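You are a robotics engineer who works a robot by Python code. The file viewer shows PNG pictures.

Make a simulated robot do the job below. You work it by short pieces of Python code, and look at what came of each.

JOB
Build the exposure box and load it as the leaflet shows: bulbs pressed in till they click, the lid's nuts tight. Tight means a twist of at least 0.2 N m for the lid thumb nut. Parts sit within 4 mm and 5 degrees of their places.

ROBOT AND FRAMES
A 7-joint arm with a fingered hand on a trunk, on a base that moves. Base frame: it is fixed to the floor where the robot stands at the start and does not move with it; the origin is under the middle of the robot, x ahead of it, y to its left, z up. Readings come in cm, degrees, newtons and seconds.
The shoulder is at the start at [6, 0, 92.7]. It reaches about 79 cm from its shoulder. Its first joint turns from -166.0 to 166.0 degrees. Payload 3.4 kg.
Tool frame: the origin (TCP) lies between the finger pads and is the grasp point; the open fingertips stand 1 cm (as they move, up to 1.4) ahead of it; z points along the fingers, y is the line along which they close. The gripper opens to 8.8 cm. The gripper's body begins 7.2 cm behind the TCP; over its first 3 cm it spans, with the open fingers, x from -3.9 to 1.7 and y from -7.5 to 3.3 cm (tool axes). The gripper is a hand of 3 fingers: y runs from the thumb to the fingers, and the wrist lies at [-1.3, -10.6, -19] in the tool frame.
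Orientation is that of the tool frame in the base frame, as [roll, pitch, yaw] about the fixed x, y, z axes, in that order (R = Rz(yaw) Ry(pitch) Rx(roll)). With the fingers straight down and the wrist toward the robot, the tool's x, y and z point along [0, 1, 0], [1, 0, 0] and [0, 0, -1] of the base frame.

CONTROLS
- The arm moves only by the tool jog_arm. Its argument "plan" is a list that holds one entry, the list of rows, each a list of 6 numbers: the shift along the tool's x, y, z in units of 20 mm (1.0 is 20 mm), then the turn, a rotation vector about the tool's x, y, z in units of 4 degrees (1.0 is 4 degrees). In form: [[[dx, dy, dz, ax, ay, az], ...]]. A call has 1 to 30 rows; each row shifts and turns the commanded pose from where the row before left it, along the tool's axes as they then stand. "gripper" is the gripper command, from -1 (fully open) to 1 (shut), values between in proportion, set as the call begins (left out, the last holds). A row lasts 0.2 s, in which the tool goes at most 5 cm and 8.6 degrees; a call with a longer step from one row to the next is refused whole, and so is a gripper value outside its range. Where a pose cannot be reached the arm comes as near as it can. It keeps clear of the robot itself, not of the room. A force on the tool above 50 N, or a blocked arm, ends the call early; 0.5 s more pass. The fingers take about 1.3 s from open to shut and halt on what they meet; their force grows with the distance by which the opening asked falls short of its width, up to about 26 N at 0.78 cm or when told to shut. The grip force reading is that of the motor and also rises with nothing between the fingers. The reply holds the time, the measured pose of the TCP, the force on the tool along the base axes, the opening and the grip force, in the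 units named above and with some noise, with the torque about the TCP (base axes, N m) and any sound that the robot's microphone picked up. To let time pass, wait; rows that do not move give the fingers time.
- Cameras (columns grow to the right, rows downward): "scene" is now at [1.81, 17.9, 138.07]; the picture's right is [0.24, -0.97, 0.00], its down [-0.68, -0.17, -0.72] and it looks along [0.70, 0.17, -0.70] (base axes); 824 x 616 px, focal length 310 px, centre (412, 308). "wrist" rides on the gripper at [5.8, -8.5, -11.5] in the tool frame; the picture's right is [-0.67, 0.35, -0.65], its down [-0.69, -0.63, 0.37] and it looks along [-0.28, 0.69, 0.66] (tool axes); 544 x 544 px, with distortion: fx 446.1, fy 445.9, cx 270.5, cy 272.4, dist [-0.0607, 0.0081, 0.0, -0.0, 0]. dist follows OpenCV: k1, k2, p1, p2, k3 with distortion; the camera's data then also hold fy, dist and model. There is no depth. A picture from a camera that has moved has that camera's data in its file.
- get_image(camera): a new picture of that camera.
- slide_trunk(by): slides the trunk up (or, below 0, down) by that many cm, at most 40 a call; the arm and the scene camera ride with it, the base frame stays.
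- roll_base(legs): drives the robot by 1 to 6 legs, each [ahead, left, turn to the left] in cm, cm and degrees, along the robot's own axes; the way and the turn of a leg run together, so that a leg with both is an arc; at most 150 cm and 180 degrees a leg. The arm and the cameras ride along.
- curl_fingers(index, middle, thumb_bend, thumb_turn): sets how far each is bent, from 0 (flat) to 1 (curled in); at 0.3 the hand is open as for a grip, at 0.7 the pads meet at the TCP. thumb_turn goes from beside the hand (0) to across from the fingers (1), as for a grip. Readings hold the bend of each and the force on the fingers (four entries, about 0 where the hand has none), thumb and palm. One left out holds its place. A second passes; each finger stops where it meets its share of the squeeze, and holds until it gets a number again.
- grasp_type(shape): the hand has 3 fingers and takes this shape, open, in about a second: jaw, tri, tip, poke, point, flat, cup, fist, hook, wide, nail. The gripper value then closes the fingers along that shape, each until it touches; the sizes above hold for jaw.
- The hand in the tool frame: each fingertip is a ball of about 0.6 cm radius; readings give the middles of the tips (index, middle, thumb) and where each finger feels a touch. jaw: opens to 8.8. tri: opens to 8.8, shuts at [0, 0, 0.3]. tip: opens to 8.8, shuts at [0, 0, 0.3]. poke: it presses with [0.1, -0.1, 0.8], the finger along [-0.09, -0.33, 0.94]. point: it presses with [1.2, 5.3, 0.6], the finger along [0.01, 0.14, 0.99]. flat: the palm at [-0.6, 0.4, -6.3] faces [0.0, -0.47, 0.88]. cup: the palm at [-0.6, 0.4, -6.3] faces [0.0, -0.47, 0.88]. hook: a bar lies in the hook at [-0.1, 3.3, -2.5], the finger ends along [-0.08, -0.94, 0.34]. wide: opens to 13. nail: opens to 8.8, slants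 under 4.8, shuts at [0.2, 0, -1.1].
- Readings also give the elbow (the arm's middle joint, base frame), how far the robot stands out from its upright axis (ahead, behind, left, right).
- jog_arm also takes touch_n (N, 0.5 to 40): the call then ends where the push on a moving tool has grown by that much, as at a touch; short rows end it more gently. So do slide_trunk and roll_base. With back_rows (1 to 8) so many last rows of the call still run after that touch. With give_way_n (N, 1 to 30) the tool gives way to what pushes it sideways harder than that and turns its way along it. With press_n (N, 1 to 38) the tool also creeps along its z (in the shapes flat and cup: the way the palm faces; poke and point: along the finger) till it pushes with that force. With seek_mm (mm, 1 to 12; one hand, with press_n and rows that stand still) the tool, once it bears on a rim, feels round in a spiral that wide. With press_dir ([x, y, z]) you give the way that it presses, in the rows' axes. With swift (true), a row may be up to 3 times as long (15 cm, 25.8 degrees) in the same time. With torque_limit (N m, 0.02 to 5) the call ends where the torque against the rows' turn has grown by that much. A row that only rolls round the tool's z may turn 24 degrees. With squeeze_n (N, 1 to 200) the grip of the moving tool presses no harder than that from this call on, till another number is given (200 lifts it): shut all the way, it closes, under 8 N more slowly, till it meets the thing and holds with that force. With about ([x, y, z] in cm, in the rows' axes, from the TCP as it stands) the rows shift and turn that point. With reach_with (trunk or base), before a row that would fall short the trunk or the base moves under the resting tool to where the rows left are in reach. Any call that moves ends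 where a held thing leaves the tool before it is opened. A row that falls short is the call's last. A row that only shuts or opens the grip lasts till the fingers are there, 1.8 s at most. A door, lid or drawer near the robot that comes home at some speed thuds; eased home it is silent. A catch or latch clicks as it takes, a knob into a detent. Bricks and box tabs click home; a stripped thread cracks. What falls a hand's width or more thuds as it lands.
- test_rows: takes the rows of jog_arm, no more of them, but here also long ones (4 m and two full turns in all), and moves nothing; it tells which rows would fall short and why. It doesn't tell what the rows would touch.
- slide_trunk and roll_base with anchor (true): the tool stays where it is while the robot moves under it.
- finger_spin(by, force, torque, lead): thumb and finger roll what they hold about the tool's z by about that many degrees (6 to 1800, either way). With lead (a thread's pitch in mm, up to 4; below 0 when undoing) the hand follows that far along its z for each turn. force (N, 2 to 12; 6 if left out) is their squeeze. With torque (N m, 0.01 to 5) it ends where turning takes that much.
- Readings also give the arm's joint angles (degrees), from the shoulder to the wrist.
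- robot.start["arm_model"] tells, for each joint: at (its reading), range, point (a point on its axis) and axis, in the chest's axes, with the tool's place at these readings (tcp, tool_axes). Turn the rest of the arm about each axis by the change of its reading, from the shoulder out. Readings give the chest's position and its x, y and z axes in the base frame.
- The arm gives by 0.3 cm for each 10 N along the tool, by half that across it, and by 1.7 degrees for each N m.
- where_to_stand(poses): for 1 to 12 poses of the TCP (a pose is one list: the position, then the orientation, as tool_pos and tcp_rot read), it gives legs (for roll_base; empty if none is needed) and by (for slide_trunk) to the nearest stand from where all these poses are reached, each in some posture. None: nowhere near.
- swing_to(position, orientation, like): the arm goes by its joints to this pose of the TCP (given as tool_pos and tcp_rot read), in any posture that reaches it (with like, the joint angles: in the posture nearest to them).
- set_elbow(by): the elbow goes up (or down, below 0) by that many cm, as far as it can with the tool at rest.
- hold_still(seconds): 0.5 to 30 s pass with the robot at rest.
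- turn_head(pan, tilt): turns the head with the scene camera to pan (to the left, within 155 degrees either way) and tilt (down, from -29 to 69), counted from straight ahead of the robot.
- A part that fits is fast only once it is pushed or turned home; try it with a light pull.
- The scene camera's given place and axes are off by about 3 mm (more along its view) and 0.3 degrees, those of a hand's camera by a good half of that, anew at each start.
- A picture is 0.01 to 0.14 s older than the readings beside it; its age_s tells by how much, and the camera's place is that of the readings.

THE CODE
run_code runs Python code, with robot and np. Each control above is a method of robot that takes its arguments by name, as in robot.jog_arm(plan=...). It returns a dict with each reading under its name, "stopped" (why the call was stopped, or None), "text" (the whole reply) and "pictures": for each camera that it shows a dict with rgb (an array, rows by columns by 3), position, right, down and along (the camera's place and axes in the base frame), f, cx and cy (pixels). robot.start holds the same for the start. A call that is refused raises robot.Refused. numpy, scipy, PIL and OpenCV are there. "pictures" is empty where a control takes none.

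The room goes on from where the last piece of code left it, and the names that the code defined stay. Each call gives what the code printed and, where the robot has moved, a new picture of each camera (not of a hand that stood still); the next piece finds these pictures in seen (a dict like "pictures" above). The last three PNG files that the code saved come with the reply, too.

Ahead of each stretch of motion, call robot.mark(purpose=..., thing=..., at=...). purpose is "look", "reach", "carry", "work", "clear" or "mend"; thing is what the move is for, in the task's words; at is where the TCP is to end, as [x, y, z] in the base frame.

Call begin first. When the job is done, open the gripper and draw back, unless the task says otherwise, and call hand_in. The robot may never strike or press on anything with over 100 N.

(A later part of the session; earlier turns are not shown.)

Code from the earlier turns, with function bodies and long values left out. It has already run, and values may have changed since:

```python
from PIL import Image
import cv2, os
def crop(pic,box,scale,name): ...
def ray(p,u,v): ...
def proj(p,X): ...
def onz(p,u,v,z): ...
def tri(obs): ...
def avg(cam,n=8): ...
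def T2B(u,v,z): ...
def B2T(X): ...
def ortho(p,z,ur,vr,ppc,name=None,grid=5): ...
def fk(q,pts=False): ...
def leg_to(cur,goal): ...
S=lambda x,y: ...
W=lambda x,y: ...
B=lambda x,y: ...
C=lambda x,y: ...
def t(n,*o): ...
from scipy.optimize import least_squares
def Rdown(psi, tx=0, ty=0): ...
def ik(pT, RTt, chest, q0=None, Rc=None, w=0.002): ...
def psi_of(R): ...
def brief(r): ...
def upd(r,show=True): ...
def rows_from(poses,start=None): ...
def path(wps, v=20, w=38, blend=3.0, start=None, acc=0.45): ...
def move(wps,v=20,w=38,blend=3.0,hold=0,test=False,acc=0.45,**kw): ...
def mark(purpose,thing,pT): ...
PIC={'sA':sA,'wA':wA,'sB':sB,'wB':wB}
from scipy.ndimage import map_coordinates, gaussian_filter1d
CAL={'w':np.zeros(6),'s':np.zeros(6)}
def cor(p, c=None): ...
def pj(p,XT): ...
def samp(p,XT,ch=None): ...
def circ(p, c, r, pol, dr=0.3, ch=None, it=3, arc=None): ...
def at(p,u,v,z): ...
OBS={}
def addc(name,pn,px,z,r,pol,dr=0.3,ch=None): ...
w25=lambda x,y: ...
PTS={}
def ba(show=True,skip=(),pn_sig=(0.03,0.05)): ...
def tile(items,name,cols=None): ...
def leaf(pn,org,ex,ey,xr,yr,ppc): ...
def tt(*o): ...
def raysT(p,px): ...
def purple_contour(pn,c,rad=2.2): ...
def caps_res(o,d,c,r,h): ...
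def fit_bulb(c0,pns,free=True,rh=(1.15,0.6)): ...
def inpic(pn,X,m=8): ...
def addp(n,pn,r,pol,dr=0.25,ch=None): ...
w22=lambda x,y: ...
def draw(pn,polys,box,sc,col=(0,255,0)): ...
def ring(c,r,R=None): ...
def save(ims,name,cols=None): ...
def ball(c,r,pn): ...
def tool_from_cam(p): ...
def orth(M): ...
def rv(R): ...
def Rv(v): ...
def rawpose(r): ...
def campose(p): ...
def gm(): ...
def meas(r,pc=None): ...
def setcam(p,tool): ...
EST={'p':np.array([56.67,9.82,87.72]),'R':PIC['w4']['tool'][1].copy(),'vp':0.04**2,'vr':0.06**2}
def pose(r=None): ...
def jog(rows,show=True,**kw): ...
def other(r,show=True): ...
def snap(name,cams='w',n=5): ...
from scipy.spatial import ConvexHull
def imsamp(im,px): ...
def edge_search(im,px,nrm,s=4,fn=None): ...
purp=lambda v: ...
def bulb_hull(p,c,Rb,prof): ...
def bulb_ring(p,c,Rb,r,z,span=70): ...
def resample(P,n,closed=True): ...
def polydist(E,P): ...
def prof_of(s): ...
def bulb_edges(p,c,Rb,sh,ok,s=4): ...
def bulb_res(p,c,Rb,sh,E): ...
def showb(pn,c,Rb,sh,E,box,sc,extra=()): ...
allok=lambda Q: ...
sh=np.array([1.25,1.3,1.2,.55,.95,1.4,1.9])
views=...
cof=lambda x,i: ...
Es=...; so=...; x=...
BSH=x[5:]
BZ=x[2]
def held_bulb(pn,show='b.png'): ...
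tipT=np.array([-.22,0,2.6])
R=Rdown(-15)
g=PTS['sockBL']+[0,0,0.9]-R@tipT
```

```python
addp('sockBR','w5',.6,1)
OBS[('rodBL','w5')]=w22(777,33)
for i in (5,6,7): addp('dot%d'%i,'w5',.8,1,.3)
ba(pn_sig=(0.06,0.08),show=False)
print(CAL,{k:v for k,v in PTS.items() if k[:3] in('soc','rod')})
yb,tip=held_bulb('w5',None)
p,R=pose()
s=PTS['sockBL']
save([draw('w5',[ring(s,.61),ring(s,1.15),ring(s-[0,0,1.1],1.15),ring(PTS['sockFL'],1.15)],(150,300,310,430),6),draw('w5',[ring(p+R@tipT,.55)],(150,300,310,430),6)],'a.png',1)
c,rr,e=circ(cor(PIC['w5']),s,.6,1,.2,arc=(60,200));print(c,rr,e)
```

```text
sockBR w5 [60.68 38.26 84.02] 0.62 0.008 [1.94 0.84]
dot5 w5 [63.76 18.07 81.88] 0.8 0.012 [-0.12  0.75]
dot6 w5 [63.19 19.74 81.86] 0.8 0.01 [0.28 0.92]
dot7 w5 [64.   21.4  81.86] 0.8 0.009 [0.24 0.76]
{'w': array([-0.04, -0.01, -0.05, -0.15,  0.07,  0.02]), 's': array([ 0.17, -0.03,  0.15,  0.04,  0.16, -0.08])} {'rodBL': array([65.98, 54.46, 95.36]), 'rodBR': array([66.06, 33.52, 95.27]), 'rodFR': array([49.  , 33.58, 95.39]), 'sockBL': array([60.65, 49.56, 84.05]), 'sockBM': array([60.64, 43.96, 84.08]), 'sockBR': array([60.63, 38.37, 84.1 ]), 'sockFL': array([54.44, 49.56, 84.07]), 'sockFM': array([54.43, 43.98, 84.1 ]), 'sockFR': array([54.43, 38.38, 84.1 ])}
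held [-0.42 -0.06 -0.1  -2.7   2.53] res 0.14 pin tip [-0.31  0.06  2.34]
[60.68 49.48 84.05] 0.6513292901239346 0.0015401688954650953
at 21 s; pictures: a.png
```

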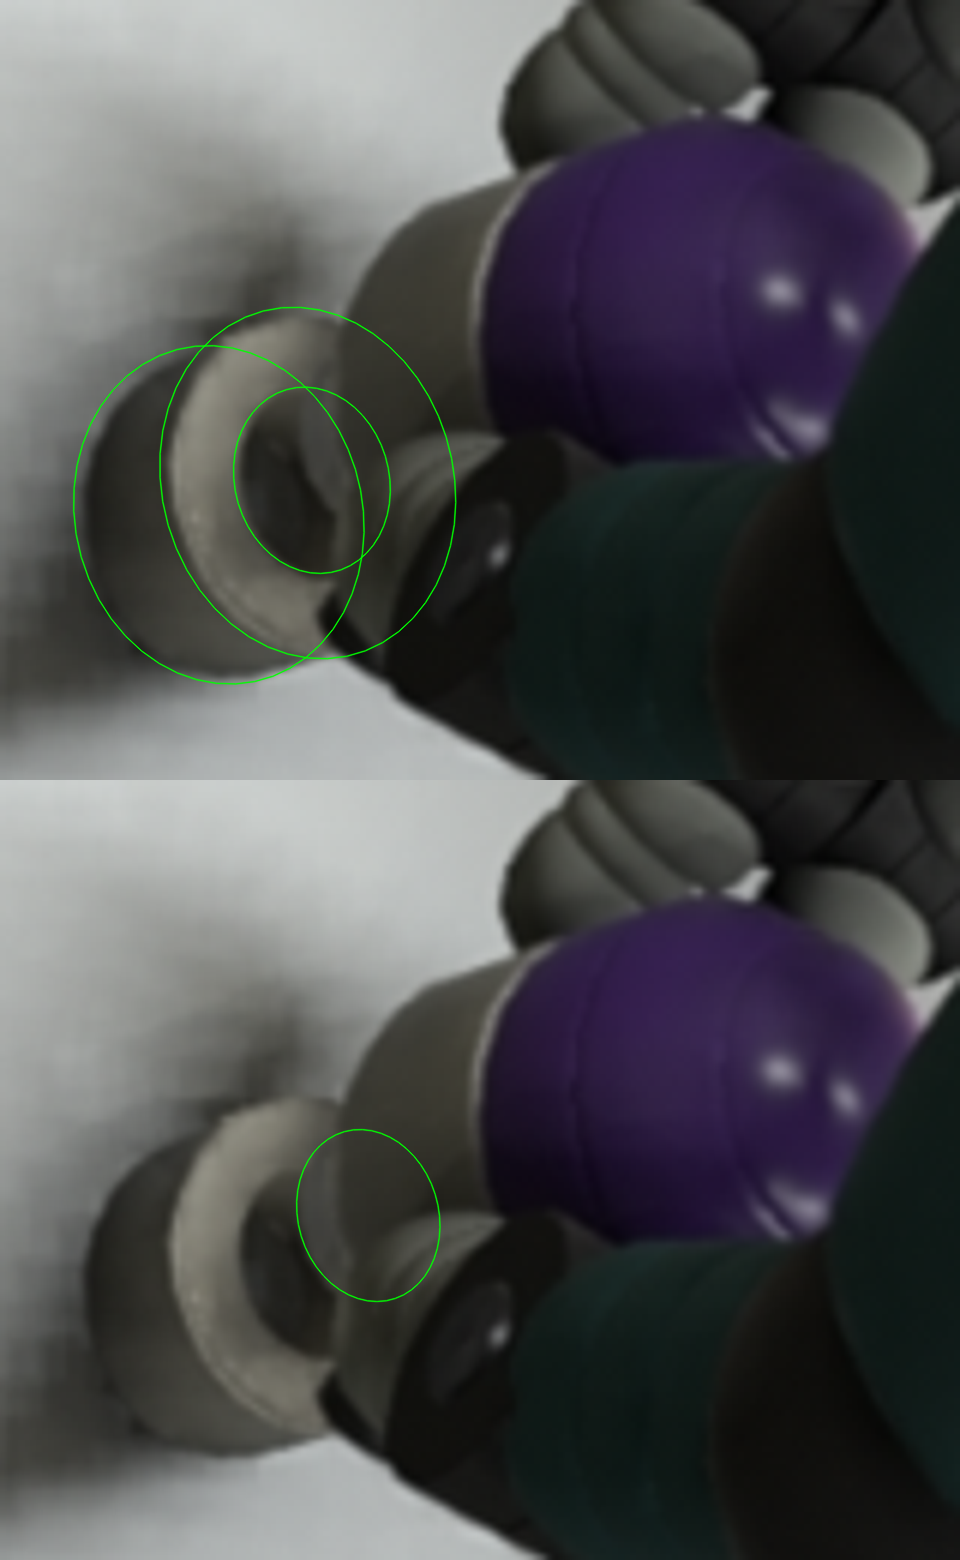

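```python
tipT=np.array([-.25,0,2.6]);R=Rdown(-15)
g=np.array([60.68,49.51,84.3])-R@tipT
mark('work','bulb',g-[0,0,1.5])
move([(g,R)],v=5)
r=jog([[0]*6]*10,press_n=18,seek_mm=3)
snap('6')
tile([('w6',(100,250,380,480),4)],'a.png')
```

```text
t=21.5 p=[60.71 49.7  86.91] psi=-14.9 z=[0.006, 0.0, -1.0] F=[-0.2  0.6  0.2] T=[0.03 0.   0.01] w=1.96 gf=14.9 ff=[8.6, 6.9, 0.0, 0.0, 13.0, 0.0] q=[-74, 20, -31, 99, -30, 48, 77]  
   touch: [[0.42, 1.1, 0.28], [-0.68, 1.17, 0.28], [-0.04, -1.25, 0.15]] | joints allow a turn about the tool's z of: [80.0, -40.0]
   est [60.73 49.75 86.88] psi -14.94 innov [-0.03 -0.   -0.05] [-0.27  0.06 -0.15]
t=24.5 p=[60.83 50.1  85.54] psi=-14.6 z=[0.004, -0.005, -1.0] F=[-0.9  0.8  4.4] T=[0.01 0.02 0.01] w=2.05 gf=14.9 ff=[8.6, 6.2, 0.1, 0.0, 14.0, 0.0] q=[-73, 22, -31, 99, -29, 46, 78] 
   STOP: stopped in row 10: it sank and bears again, or is held from two sides; the commanded pose is now the measured one 
   mean force: [0.43, 1.7, 5.82] | touch: [[0.26, 0.99, 0.1], [-0.74, 1.19, 0.34], [-0.01, -1.41, 0.18]] | joints allow a turn about the tool's z of: [80.0, -40.0] | the tool went since the first touch: [0.09, 0.24, -0.22] | heard: snap | stopped in row 10: it sank and bears again, or is held from two sides; the commanded pose is now the measured one
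   est [60.9  50.09 85.58] psi -14.58 innov [ 0.17  0.34 -1.3 ] [-0.13 -0.26 -0.36]
at 24 s; pictures: scene, wrist, a.png
```

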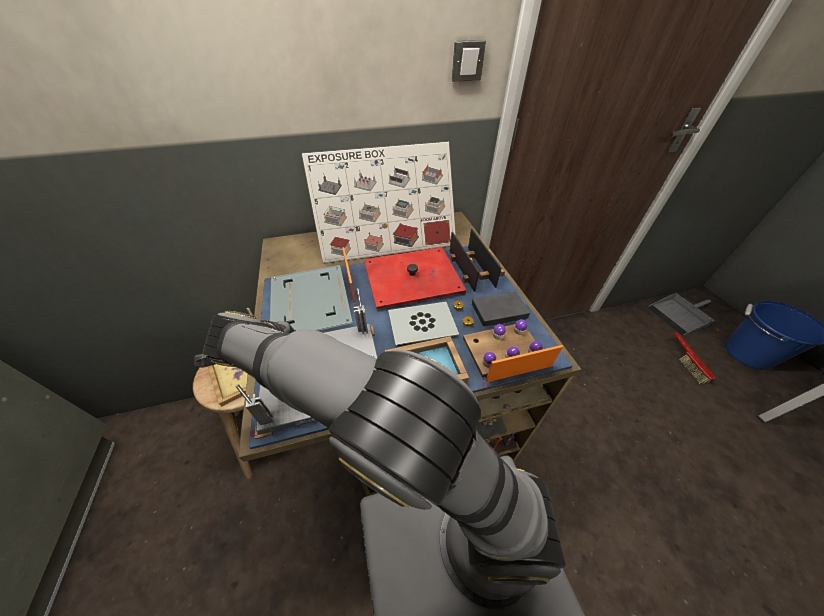

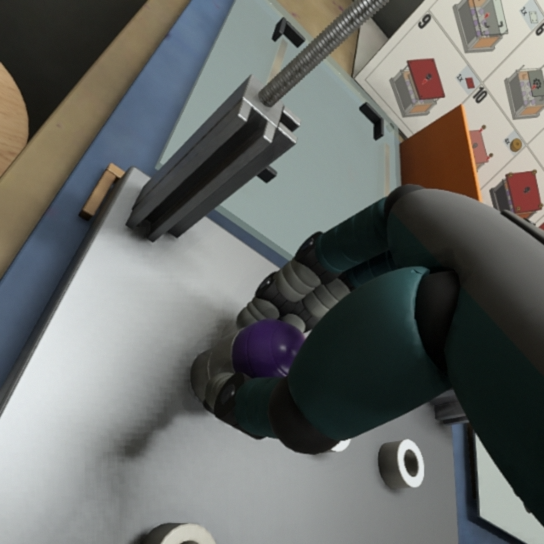

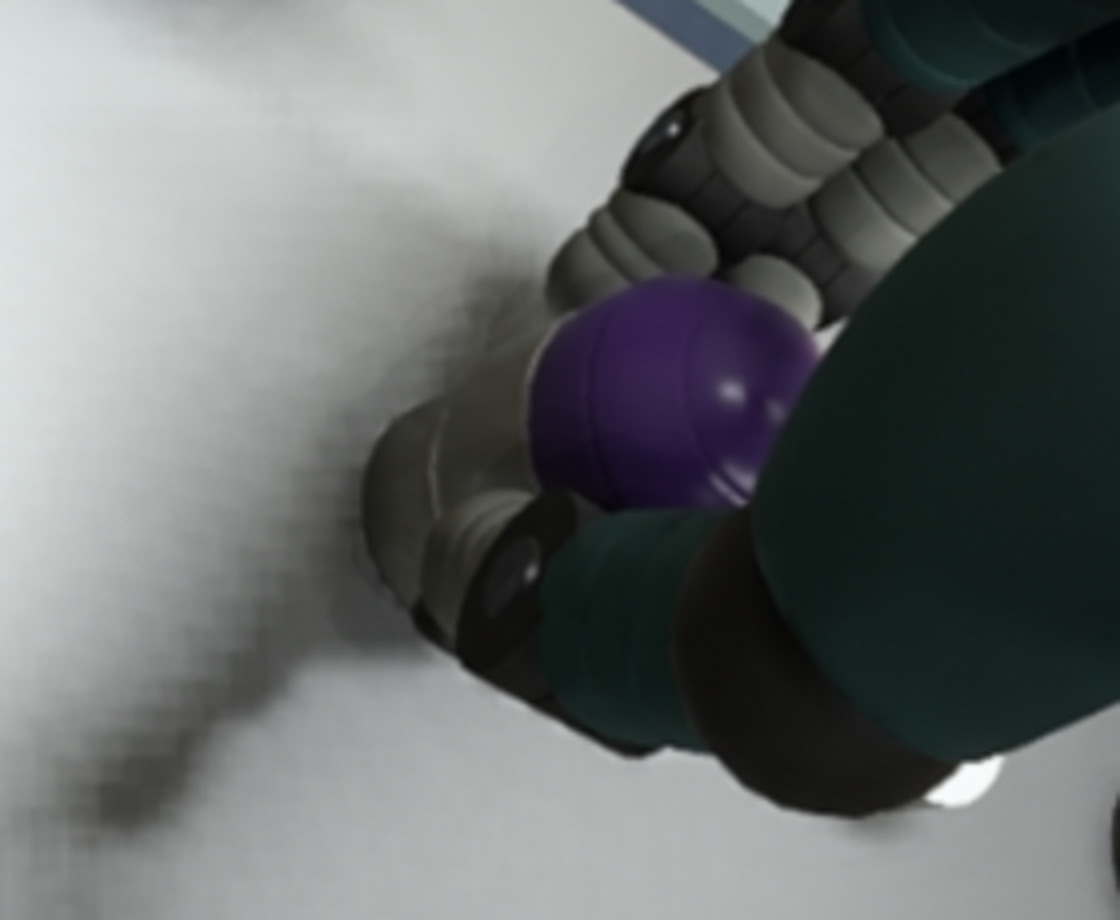

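```python
p,R=pose()
mark('work','bulb',p+[0,0,.3])
r=jog([[0,0,-.05,0,0,0]]*3+[[0]*6]*3)
```

```text
t=25.9 p=[60.92 50.   85.66] psi=-14.7 z=[0.004, -0.005, -1.0] F=[-0.8  0.6 -0.7] T=[ 0.01  0.02 -0.03] w=1.97 gf=10.4 ff=[4.4, 3.8, 0.1, 0.0, 8.7, 0.1] q=[-73, 22, -31, 99, -29, 47, 78]  
   mean force: [-0.85, 0.88, -0.51] | touch: [[0.32, 0.94, 0.24], [-0.78, 1.21, 0.3], [0.0, -1.31, 0.17]] | joints allow a turn about the tool's z of: [80.0, -40.0]
   est [60.88 50.06 85.77] psi -14.64 innov [-0.04 -0.05 -0.21] [0.04 0.06 0.11]
at 26 s; pictures: scene, wrist
```

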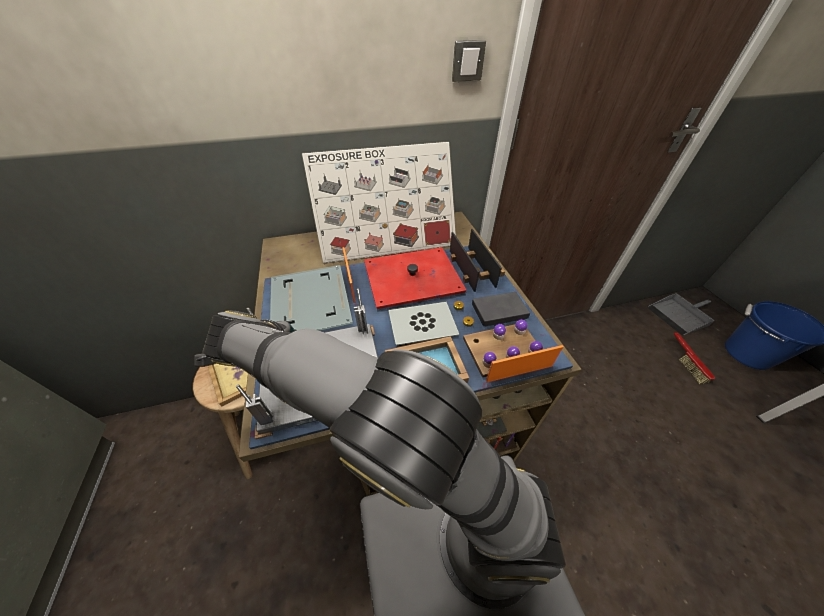

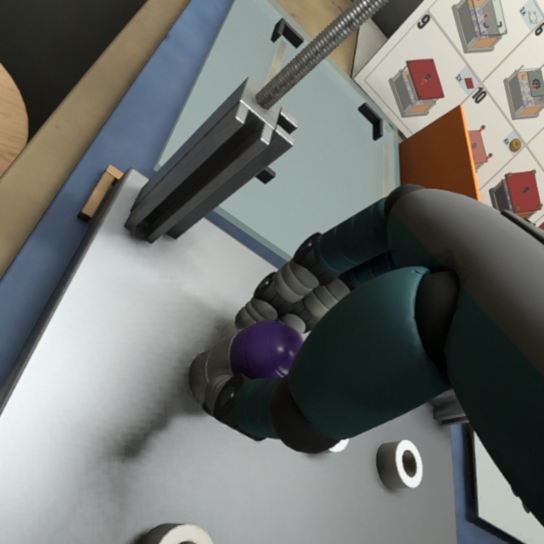

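```python
r=jog([[0,0,-.05,0,0,0]]*2+[[0]*6]*3)
snap('7')
tile([('w6',(150,300,320,430),5),('w7',(150,300,320,430),5)],'a.png',1)
```

```text
t=26.9 p=[60.93 49.91 85.69] psi=-14.7 z=[0.004, -0.005, -1.0] F=[-1.7  0.6 -5.9] T=[ 0.03 -0.03 -0.02] w=1.83 gf=14.6 ff=[5.5, 4.5, 0.0, 0.1, 12.2, 0.0] q=[-73, 22, -31, 99, -29, 47, 78]  
   mean force: [-1.64, 0.89, -5.46] | touch: [[0.29, 1.05, 0.32], [-0.83, 1.13, 0.22], [-0.09, -1.3, 0.11]] | joints allow a turn about the tool's z of: [80.0, -40.0]
   est [60.89 50.03 85.91] psi -14.66 innov [ 0.03 -0.09 -0.19] [0.01 0.   0.07]
at 27 s; pictures: scene, wrist, a.png
```

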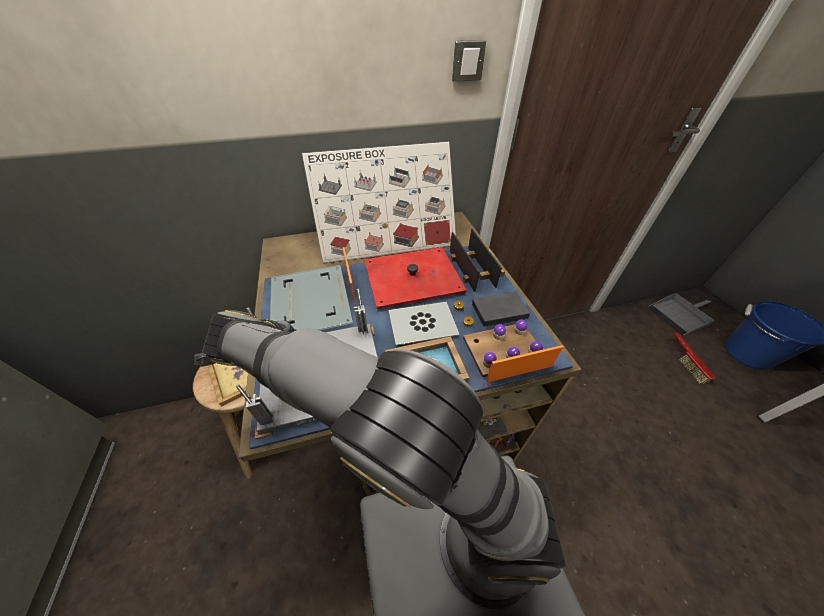

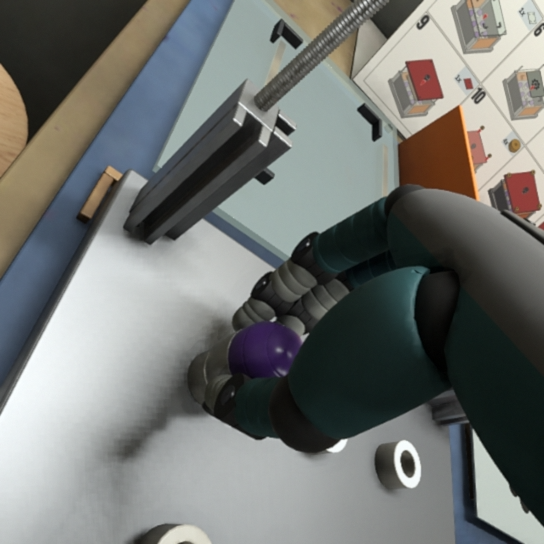

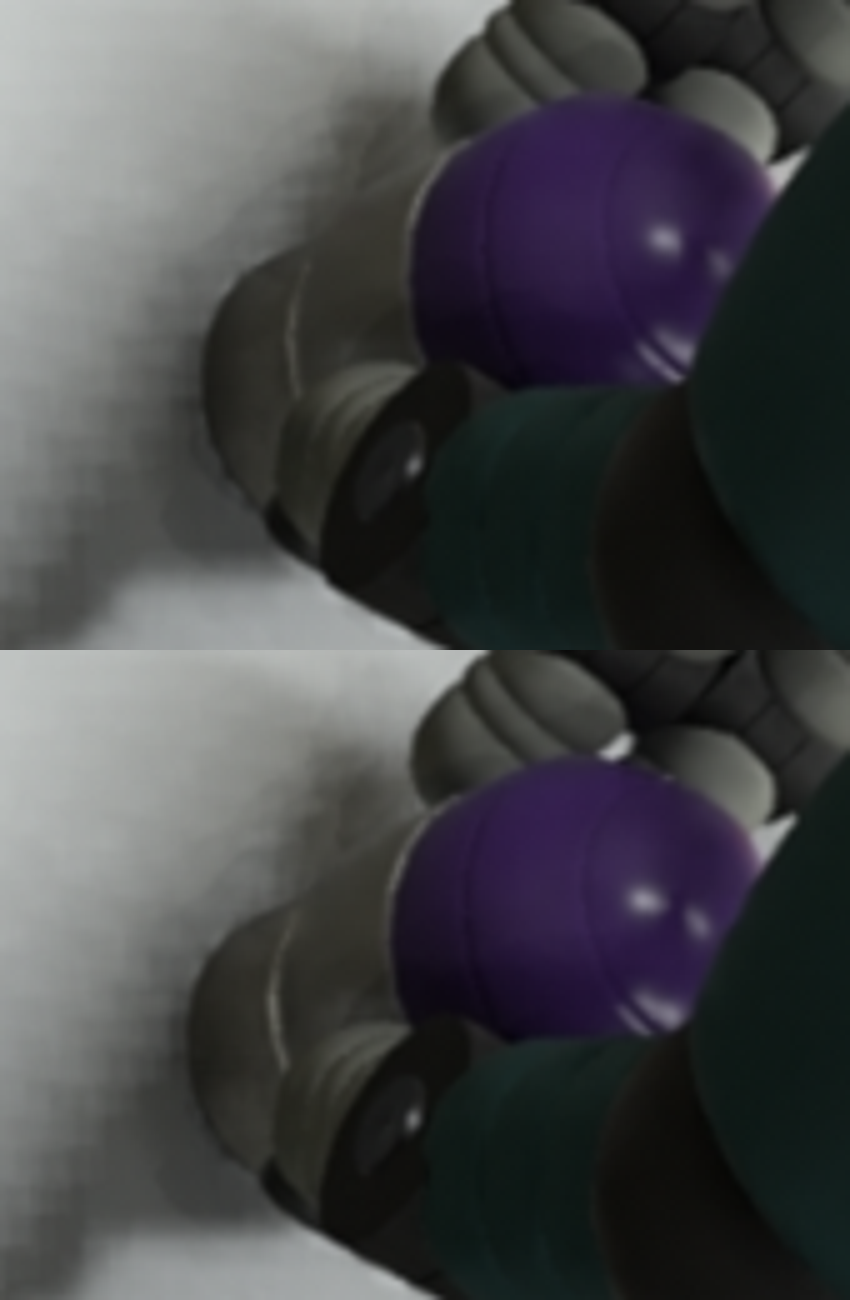

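```python
BULB={'BM':[56.70,4.35],'BR':[56.69,-0.98],'FL':[50.35,9.69],'FM':[50.35,4.35],'FR':[50.35,-0.98]}
off=np.array([-0.28,-0.03,0])
def to_bulb(k,psi,grip=0.05,z=83.8):
    p,R0=pose();R=Rdown(psi);g=np.r_[BULB[k],z]-R@off
    mark('clear','bulb',p+[0,0,5])
    jog([[0]*6]*2,gripper=grip,show=False)
    mark('reach','bulb',g)
    ps0=psi_of(R0);f=lambda a:Rdown(ps0+(psi-ps0)*a)
    return move([(np.r_[p[:2],91.3],f(0)),([58.3,min(p[1]-2,36),91.5],f(.15)),([57.5,22,91.5],f(.5)),(np.r_[g[:2],90.5],R),(g,R)],v=22,blend=3.5)
to_bulb('BM',-10)
snap('8','ws')
def std_bulb(pn,c0,ok=None):
    ok=ok or (lambda Q:~((Q[:,0]>283)&(Q[:,1]>345)));p=cor(PIC[pn]);y=np.array(c0[:2],float)
    okk=lambda Q:ok(Q)&(Q[:,0]>pj(p,c0)[0]-22)
    for s in (6,4,2):
        E=bulb_edges(p,np.r_[y,c0[2]],np.eye(3),BSH,okk,s);so=least_squares(lambda y:bulb_res(p,np.r_[y,c0[2]],np.eye(3),BSH,E),y,loss='cauchy',f_scale=.5);y=so.x
    pt,Rt=PIC[pn]['tool'];print('bulb at',y,'in tool',Rt.T@(np.r_[y,c0[2]]-pt),'res %.2f'%np.median(abs(so.fun)));return y,E
y,E=std_bulb('w8',np.r_[BULB['BM'],BZ])
save([showb('w8',np.r_[y,BZ],np.eye(3),BSH,E,(170,270,340,450),4),np.array(Image.fromarray(PIC['s8']['rgb']).crop((270,325,370,405)).resize((800,640),Image.BICUBIC))],'a.png')
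```

```text
t=33.0 p=[56.79  4.65 83.75] psi=-10.0 z=[-0.005, 0.001, -1.0] F=[ 0.3 -0.2 -0.1] T=[0.   0.04 0.01] w=4.08 gf=0.0 ff=[0.1, 0.0, 0.0, 0.0, 0.1, 0.1] q=[-60, -44, -79, 130, -64, 34, 27]  
   joints allow a turn about the tool's z of: [210.0, -190.0]
   est [56.8   4.65 83.74] psi -9.97 innov [ 0.04  0.05 -0.08] [ 0.27  0.02 -0.04]
bulb at [56.66  4.28] in tool [-0.39 -0.08 -0.18] res 0.40
at 33 s; pictures: scene, wrist, a.png
```

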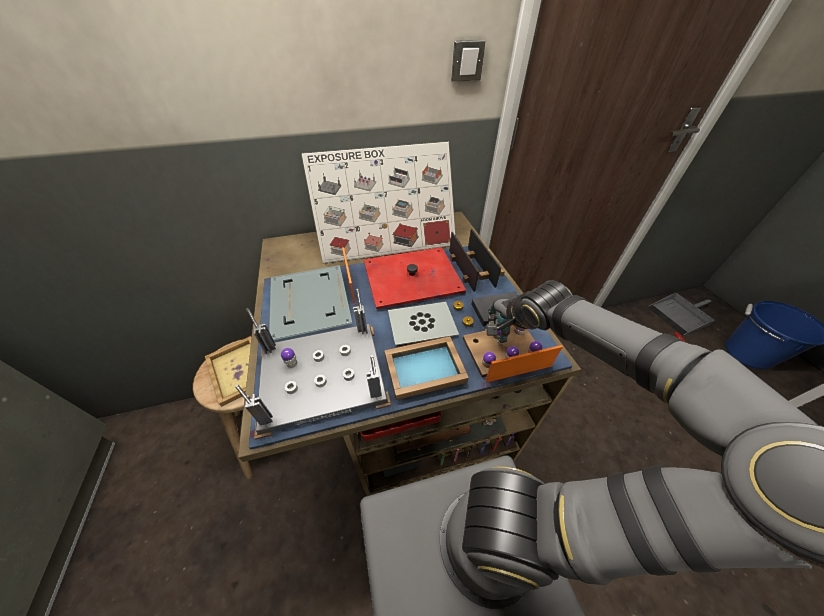

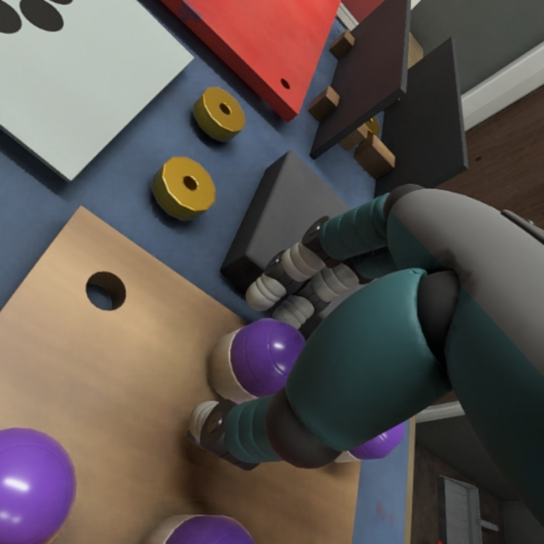

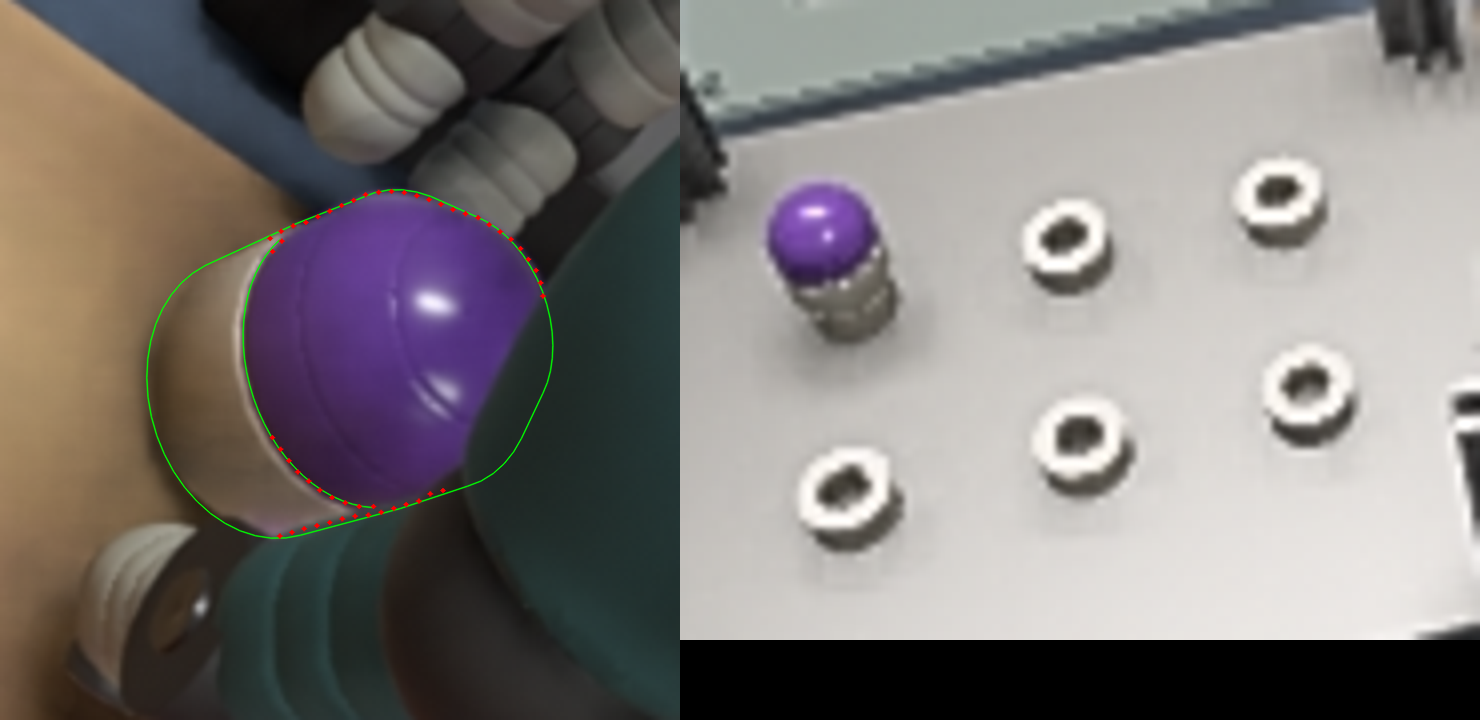

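```python
tipT=np.array([-.27,0,2.62])
def carry_bulb(sock,psi,name):
    p,R0=pose();R=Rdown(psi);ps0=psi_of(R0);f=lambda a:Rdown(ps0+(psi-ps0)*a)
    mark('reach','bulb',p);jog([[0]*6],gripper=1,squeeze_n=15)
    g=PTS[sock]+[0,0,0.7]-R@tipT;mark('carry','bulb',g)
    move([(np.r_[p[:2],91],R0),([57.5,22,91.5],f(.55)),([58,min(g[1]-2,36),91.5],f(.9)),(np.r_[g[:2],91],R),(g,R)],v=22,blend=3.5)
    snap(name);pn='w'+name;y,tip=held_bulb(pn,None);p,R=pose();q=cor(PIC[pn])
    e=B2T(q['position'])-PTS[sock];a0=np.degrees(np.arctan2(e[1],e[0]))
    s=PTS[sock];c,rr,e=circ(q,s,.62,1,.25,arc=(a0-85,a0+45));print('socket seen',c,rr,e,'known',s)
    save([showb(pn,p+R@y[:3],R@Rv([y[3],y[4],0])@np.diag([1,-1,-1.]),BSH,(np.zeros((0,2)),np.zeros((0,2))),(150,300,310,430),6,[ring(s,.62),ring(s,1.1),ring(p+R@tipT,.55)])],'a.png')
    return y,tip,c,rr
y,tip,c,rr=carry_bulb('sockBM',8,'9')
```

```text
t=34.6 p=[56.82  4.66 83.76] psi=-10.0 z=[-0.005, 0.001, -1.0] F=[1.8 0.  0.4] T=[-0.04 -0.01  0.03] w=1.83 gf=10.1 ff=[5.2, 4.7, 0.0, 0.0, 8.4, 0.0] q=[-60, -44, -79, 130, -64, 34, 27]  
   mean force: [0.34, 0.35, 0.01] | touch: [[0.32, 1.0, 0.27], [-0.75, 1.17, 0.4], [-0.15, -1.32, 0.16]] | joints allow a turn about the tool's z of: [210.0, -190.0]
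   est [56.82  4.67 83.73] psi -9.97 innov [ 0.03  0.03 -0.02] [ 0.07 -0.   -0.01]
t=38.0 p=[60.65 44.18 87.37] psi=7.8 z=[0.001, 0.004, -1.0] F=[-0.8 -0.6 -0.5] T=[0.01 0.02 0.  ] w=1.77 gf=10.7 ff=[5.0, 5.8, 0.0, 0.1, 9.5, 0.0] q=[-82, 6, -48, 115, -24, 30, 45]  
   touch: [[0.34, 0.88, 0.3], [-0.9, 1.2, 0.38], [-0.23, -1.26, 0.22]] | joints allow a turn about the tool's z of: [120.0, -10.0]
   est [60.63 44.14 87.4 ] psi 7.84 innov [ 0.04 -0.14 -0.  ] [-0.15  0.21  0.22]
held [-0.21 -0.51 -0.98  8.22 -3.9 ] res 0.60 pin tip [-0.38 -0.86  1.44]
socket seen [60.75 44.   84.08] 0.6475802080626805 0.0019178676672478422 known [60.64 43.96 84.08]
at 38 s; pictures: scene, wrist, a.png
```

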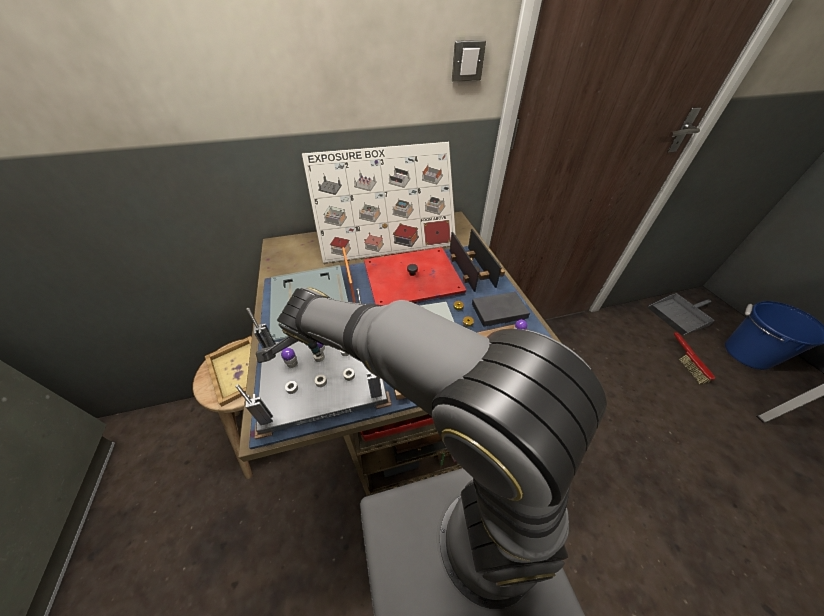

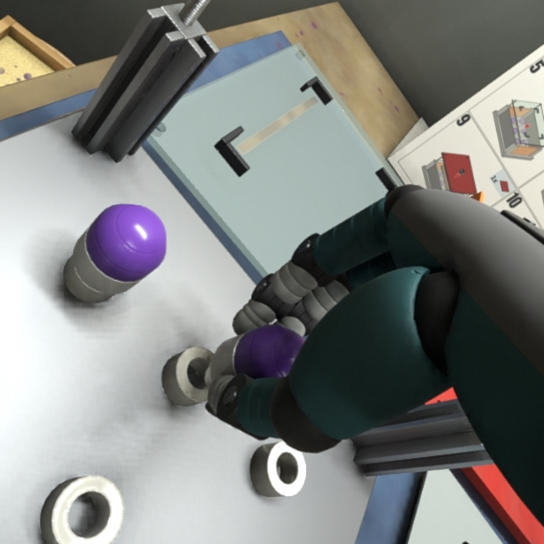

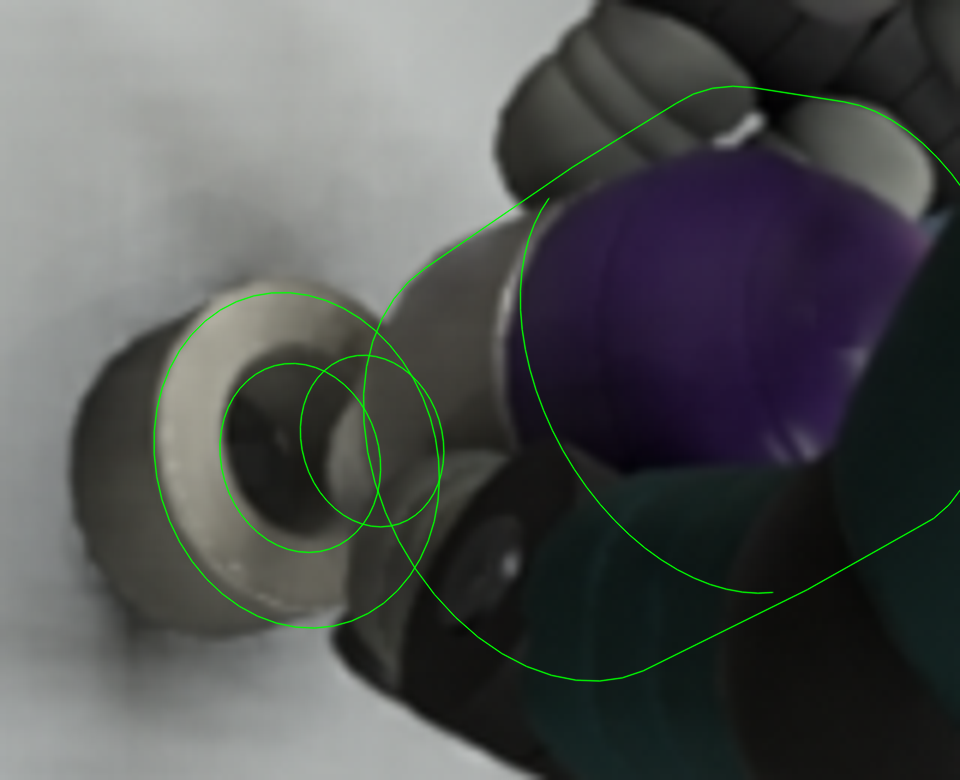

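```python
def bulb_edges2(p,c,Rb,sh,ok,s,collar):
    H,_=bulb_hull(p,c,Rb,prof_of(sh));Q,N=resample(H,110);m=ok(Q);Q,N=Q[m],N[m];cp=pj(p,c);ax=pj(p,c+Rb[:,2])-cp;ax/=np.linalg.norm(ax)
    N*=np.sign(((cp-Q)*N).sum(1))[:,None];t_=(Q-cp)@ax
    E1,g1=edge_search(p['rgb'],Q[t_>5],N[t_>5],s,purp);E1=E1[g1>4]
    if collar:
        E3,g3=edge_search(p['rgb'],Q[t_<-8],N[t_<-8],2.5);E1=np.r_[E1,E3[g3>4]]
    Q,N=resample(bulb_ring(p,c,Rb,sh[2],0),30,False);m=ok(Q);N*=np.sign((cp-Q[15])@N[15]);E2,g2=edge_search(p['rgb'],Q[m],N[m],s,purp)
    return E1,E2[g2>4]
def held_bulb(pn,show='b.png'):
    p=cor(PIC[pn]);pt,Rt=PIC[pn]['tool'];ok=lambda Q:(Q[:,1]<370)&(Q[:,0]<296)
    mk=lambda y:(pt+Rt@y[:3],Rt@Rv([y[3],y[4],0])@np.diag([1,-1,-1.]))
    y=np.array([-.45,-.06,-.1,0,0.])
    for s,co in ((10,0),(6,0),(4,0),(3,1),(2,1),(2,1)):
        E=bulb_edges2(p,*mk(y),BSH,ok,s,co)
        so=least_squares(lambda y:np.r_[bulb_res(p,*mk(y),BSH,E),(y[:3]-[-.4,-.07,-.12])/[.2,.07,.1],y[3:]/(10 if co else 4)],y,loss='soft_l1',f_scale=.5,x_scale=[.1,.1,.1,3,3]);y=so.x
    c,Rb=mk(y);tip=Rt.T@(c+Rb@[0,0,-2.72]-pt);print('held',y,'res %.2f'%np.median(abs(so.fun)),'pin tip',tip)
    im=showb(pn,c,Rb,BSH,E,(170,300,320,420),6,[ring(c+Rb@[0,0,-2.72],.52,Rb)])
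    if show: save([im],show)
    return y,tip
held_bulb('w5','a.png');y,tip=held_bulb('w9')
print(fit_bulb([60.65,49.56,86.3],['w9','s8']))
for k in ('sockFL','sockBR'): addp(k,'w9',.62,1)
```

```text
held [-0.42 -0.06 -0.1  -3.13  2.75] res 0.19 pin tip [-0.29  0.08  2.61]
held [-0.67 -0.09 -0.05 -0.9   1.83] res 0.23 pin tip [-0.58 -0.04  2.67]
(array([60.5 , 49.54, 86.63,  1.16,  0.63]), np.float64(0.018255620152746004))
sockFL w9 [54.47 49.54 84.07] 0.7 0.027 [ 1.38 -0.32]
sockBR w9 [60.74 38.45 84.1 ] 0.63 0.004 [-0.05 -3.31]
at 38 s; pictures: a.png, b.png
```

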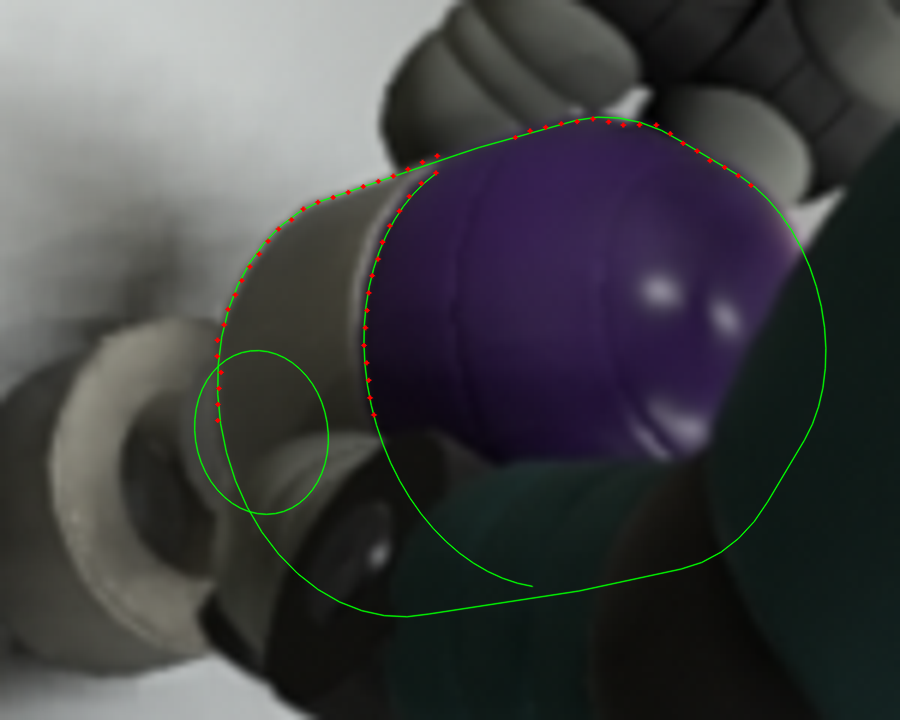

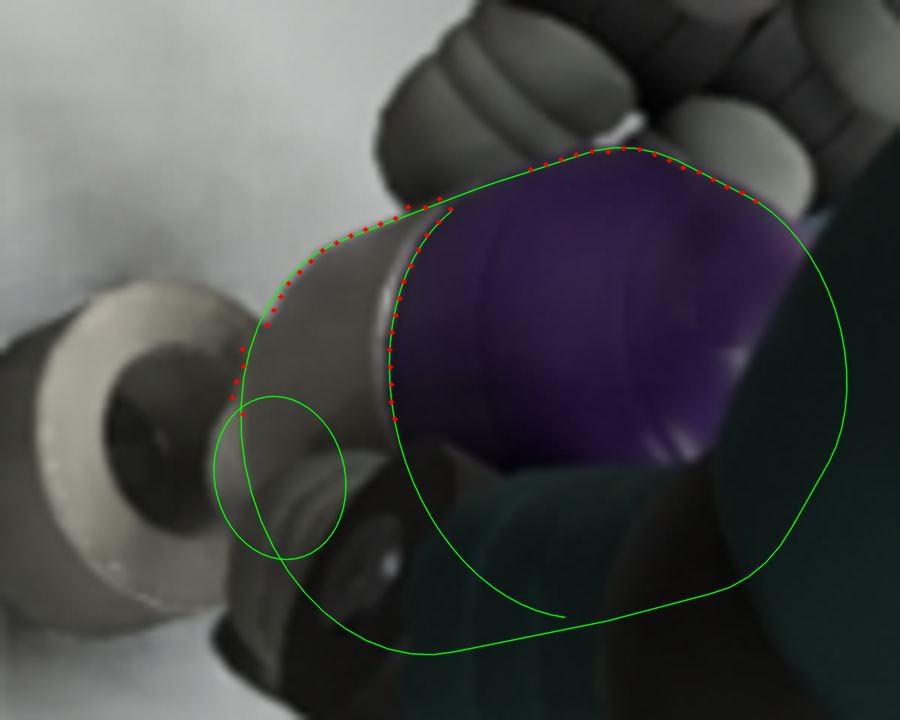

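```python
def press_bulb(c,tip):
    p,R=pose();g=np.r_[c[:2],84.2]-R@(np.array(tip)+[0.03,0,0])
    mark('work','bulb',g-[0,0,1.4]);move([(g,R)],v=5,show=False)
    r=jog([[0]*6]*8,press_n=15)
    if 'snap' not in r['text'] and 'click' not in r['text']: print('NO CLICK');return False
    F=r['contact_force'][2];d=(F+3.5)/24
    r=jog([[0,0,-d/2/3,0,0,0]]*3+[[0]*6]*3);return True
press_bulb(c,tip)
```

```text
t=40.6 p=[60.71 44.65 85.49] psi=7.8 z=[0.006, 0.008, -1.0] F=[ 0.   0.8 14.3] T=[-0.03  0.03  0.02] w=1.86 gf=14.9 ff=[8.2, 7.7, 0.0, 0.1, 15.0, 0.0] q=[-80, 10, -47, 116, -22, 25, 45]  
   mean force: [-0.04, 0.37, 7.59] | touch: [[0.22, 0.85, 0.19], [-0.93, 1.17, 0.24], [-0.13, -1.36, 0.2]] | joints allow a turn about the tool's z of: [130.0, -10.0] | heard: snap
   est [60.7  44.68 85.46] psi 7.80 innov [ 0.01  0.13 -1.45] [-0.3   0.18  0.03]
t=41.9 p=[60.69 44.61 85.6 ] psi=7.8 z=[0.003, 0.004, -1.0] F=[0.8 3.2 0.5] T=[-0.02 -0.04  0.03] w=1.81 gf=15.0 ff=[8.2, 6.9, 0.0, 0.0, 12.7, 0.0] q=[-80, 9, -47, 116, -22, 26, 45]  
   mean force: [0.05, 2.78, 0.67] | touch: [[0.31, 0.86, 0.19], [-0.91, 1.18, 0.27], [-0.09, -1.25, 0.22]] | joints allow a turn about the tool's z of: [130.0, -10.0]
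   est [60.7  44.61 85.56] psi 7.80 innov [ 0.   -0.07 -0.65] [ 0.25 -0.16 -0.  ]
at 42 s; pictures: scene, wrist
```

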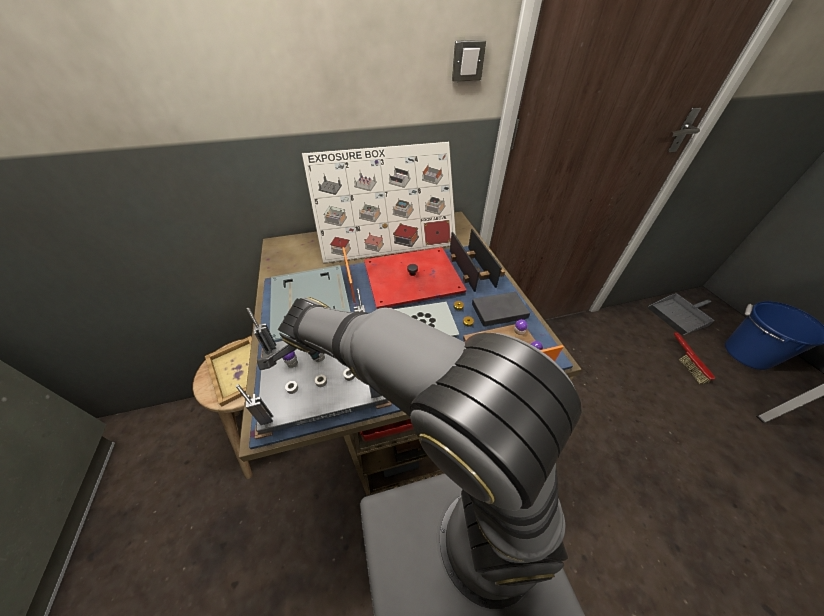

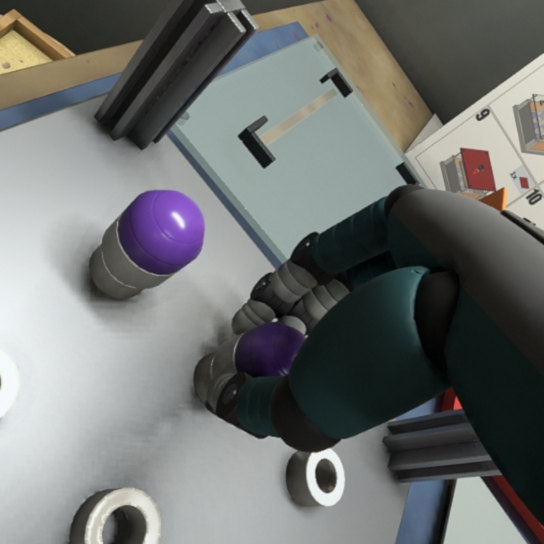

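```python
r=jog([[0,0,-.05,0,0,0]]*2+[[0]*6]*2)
off=np.array([-0.15,-0.03,0])
def std_bulb(pn,c0):
    p=cor(PIC[pn]);y=np.array(c0[:2],float);ok=lambda Q:(Q[:,1]<385)&(Q[:,0]<290)
    for s in (8,4,2):
        E=bulb_edges2(p,np.r_[y,c0[2]],np.eye(3),BSH,ok,s,0);so=least_squares(lambda y:bulb_res(p,np.r_[y,c0[2]],np.eye(3),BSH,E),y,loss='cauchy',f_scale=.5);y=so.x
    pt,Rt=PIC[pn]['tool'];print('bulb at',y,'in tool',Rt.T@(np.r_[y,c0[2]]-pt),'res %.2f'%np.median(abs(so.fun)))
    save([showb(pn,np.r_[y,BZ],np.eye(3),BSH,E,(170,270,340,450),4)],'a.png');return y
if r['contact_force'][2]<-2:
    EST['p'][2]+=0.15
    to_bulb('BR',-10);snap('10','ws');y=std_bulb('w10',np.r_[BULB['BR'],BZ])
```

```text
t=42.8 p=[60.62 44.56 85.66] psi=7.8 z=[0.001, 0.004, -1.0] F=[ 1.   2.3 -4.3] T=[ 0.04 -0.01  0.05] w=1.81 gf=14.8 ff=[7.6, 6.8, 0.0, 0.1, 11.6, 0.0] q=[-80, 9, -47, 116, -23, 26, 46]  
   mean force: [1.39, 1.98, -5.05] | touch: [[0.28, 0.89, 0.19], [-0.88, 1.22, 0.44], [-0.07, -1.24, 0.19]] | joints allow a turn about the tool's z of: [130.0, -10.0]
   est [60.68 44.61 85.73] psi 7.83 innov [-0.04  0.   -0.06] [ 0.09 -0.09 -0.06]
t=49.0 p=[56.75 -0.96 83.86] psi=-9.8 z=[-0.002, -0.001, -1.0] F=[-0.5 -0.7  0.4] T=[-0.01  0.02  0.  ] w=4.06 gf=0.0 ff=[0.0, 0.1, 0.1, 0.0, 0.0, 0.0] q=[-61, -50, -85, 122, -62, 38, 15]  
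   joints allow a turn about the tool's z of: [170.0, -170.0]
   est [56.8  -0.91 83.83] psi -9.81 innov [ 0.08 -0.1   0.04] [ 0.07 -0.12 -0.25]
bulb at [56.57 -1.15] in tool [-0.27 -0.19 -0.09] res 0.14
at 49 s; pictures: scene, wrist, a.png
```

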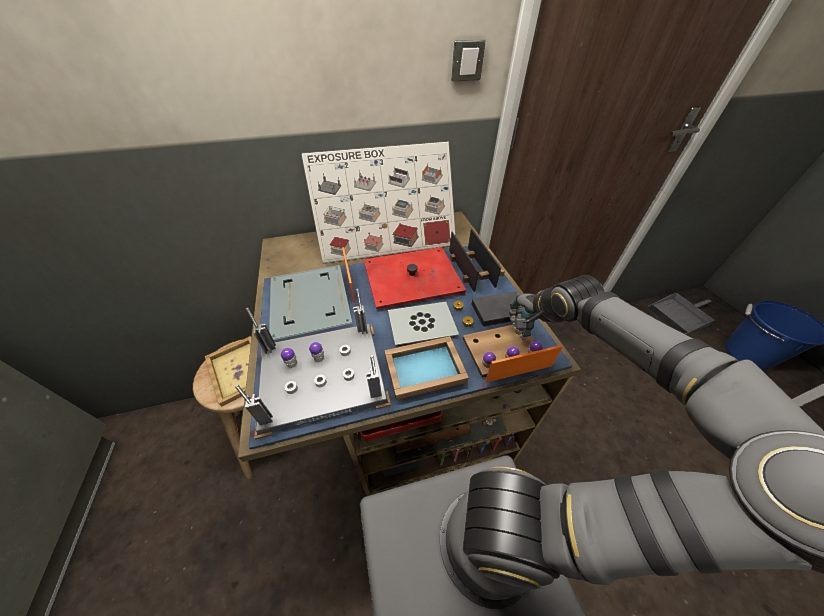

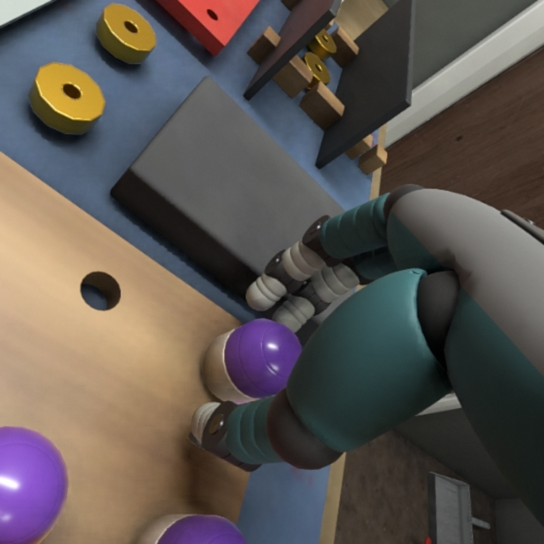

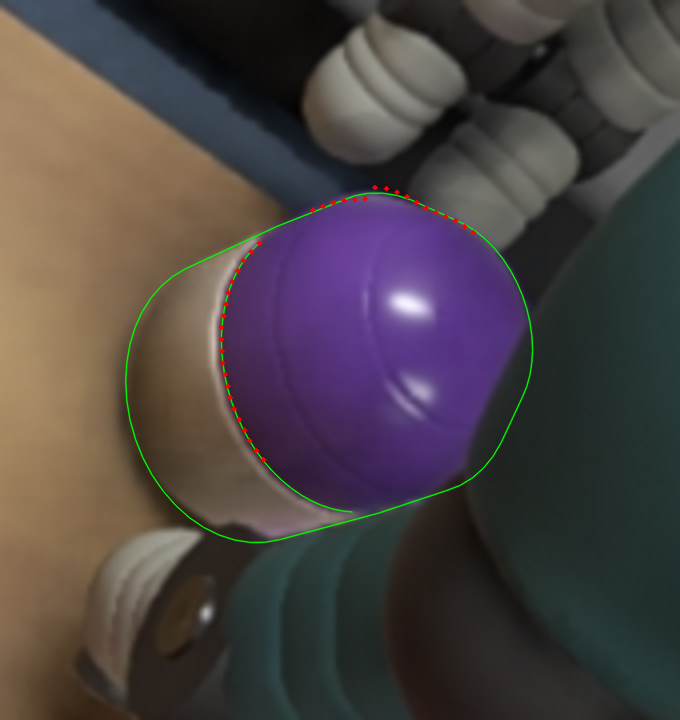

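```python
tipT=np.array([-.35,0,2.65])
y,tip,c,rr=carry_bulb('sockFL',28,'11')
held_bulb('w11');
```

```text
t=50.6 p=[56.74 -0.95 83.87] psi=-9.8 z=[-0.002, -0.001, -1.0] F=[-0.3  0.2 -0.2] T=[ 0.   -0.02 -0.01] w=2.06 gf=10.2 ff=[4.8, 3.7, 0.0, 0.0, 8.8, 0.1] q=[-61, -50, -85, 122, -62, 38, 15]  
   mean force: [-0.05, 0.17, 0.27] | touch: [[0.32, 1.1, 0.32], [-0.78, 1.15, 0.28], [-0.17, -1.3, 0.23]] | joints allow a turn about the tool's z of: [170.0, -170.0]
   est [56.8  -0.92 83.84] psi -9.79 innov [ 0.01 -0.03  0.02] [ 0.03 -0.04 -0.06]
t=54.5 p=[54.5  49.93 87.51] psi=27.8 z=[-0.0, -0.0, -1.0] F=[-0.6  0.6 -0.3] T=[-0.01 -0.02 -0.03] w=1.73 gf=10.7 ff=[3.7, 6.4, 0.0, 0.1, 8.5, 0.0] q=[-101, 0, -57, 120, -22, 26, 33]  
   touch: [[0.28, 0.9, 0.26], [-0.83, 1.18, 0.37], [-0.09, -1.2, 0.33]] | joints allow a turn about the tool's z of: [140.0, 0.0]
   est [54.39 49.94 87.49] psi 27.83 innov [0.13 0.09 0.08] [-0.06 -0.03  0.21]
held [-0.69 -0.11  0.09 -2.01  3.12] res 0.22 pin tip [-0.55 -0.02  2.81]
socket seen [54.54 49.64 84.07] 0.6345915245374458 0.003989681207098972 known [54.44 49.56 84.07]
held [-0.69 -0.11  0.09 -2.01  3.12] res 0.22 pin tip [-0.55 -0.02  2.81]
at 55 s; pictures: scene, wrist, a.png, b.png
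```

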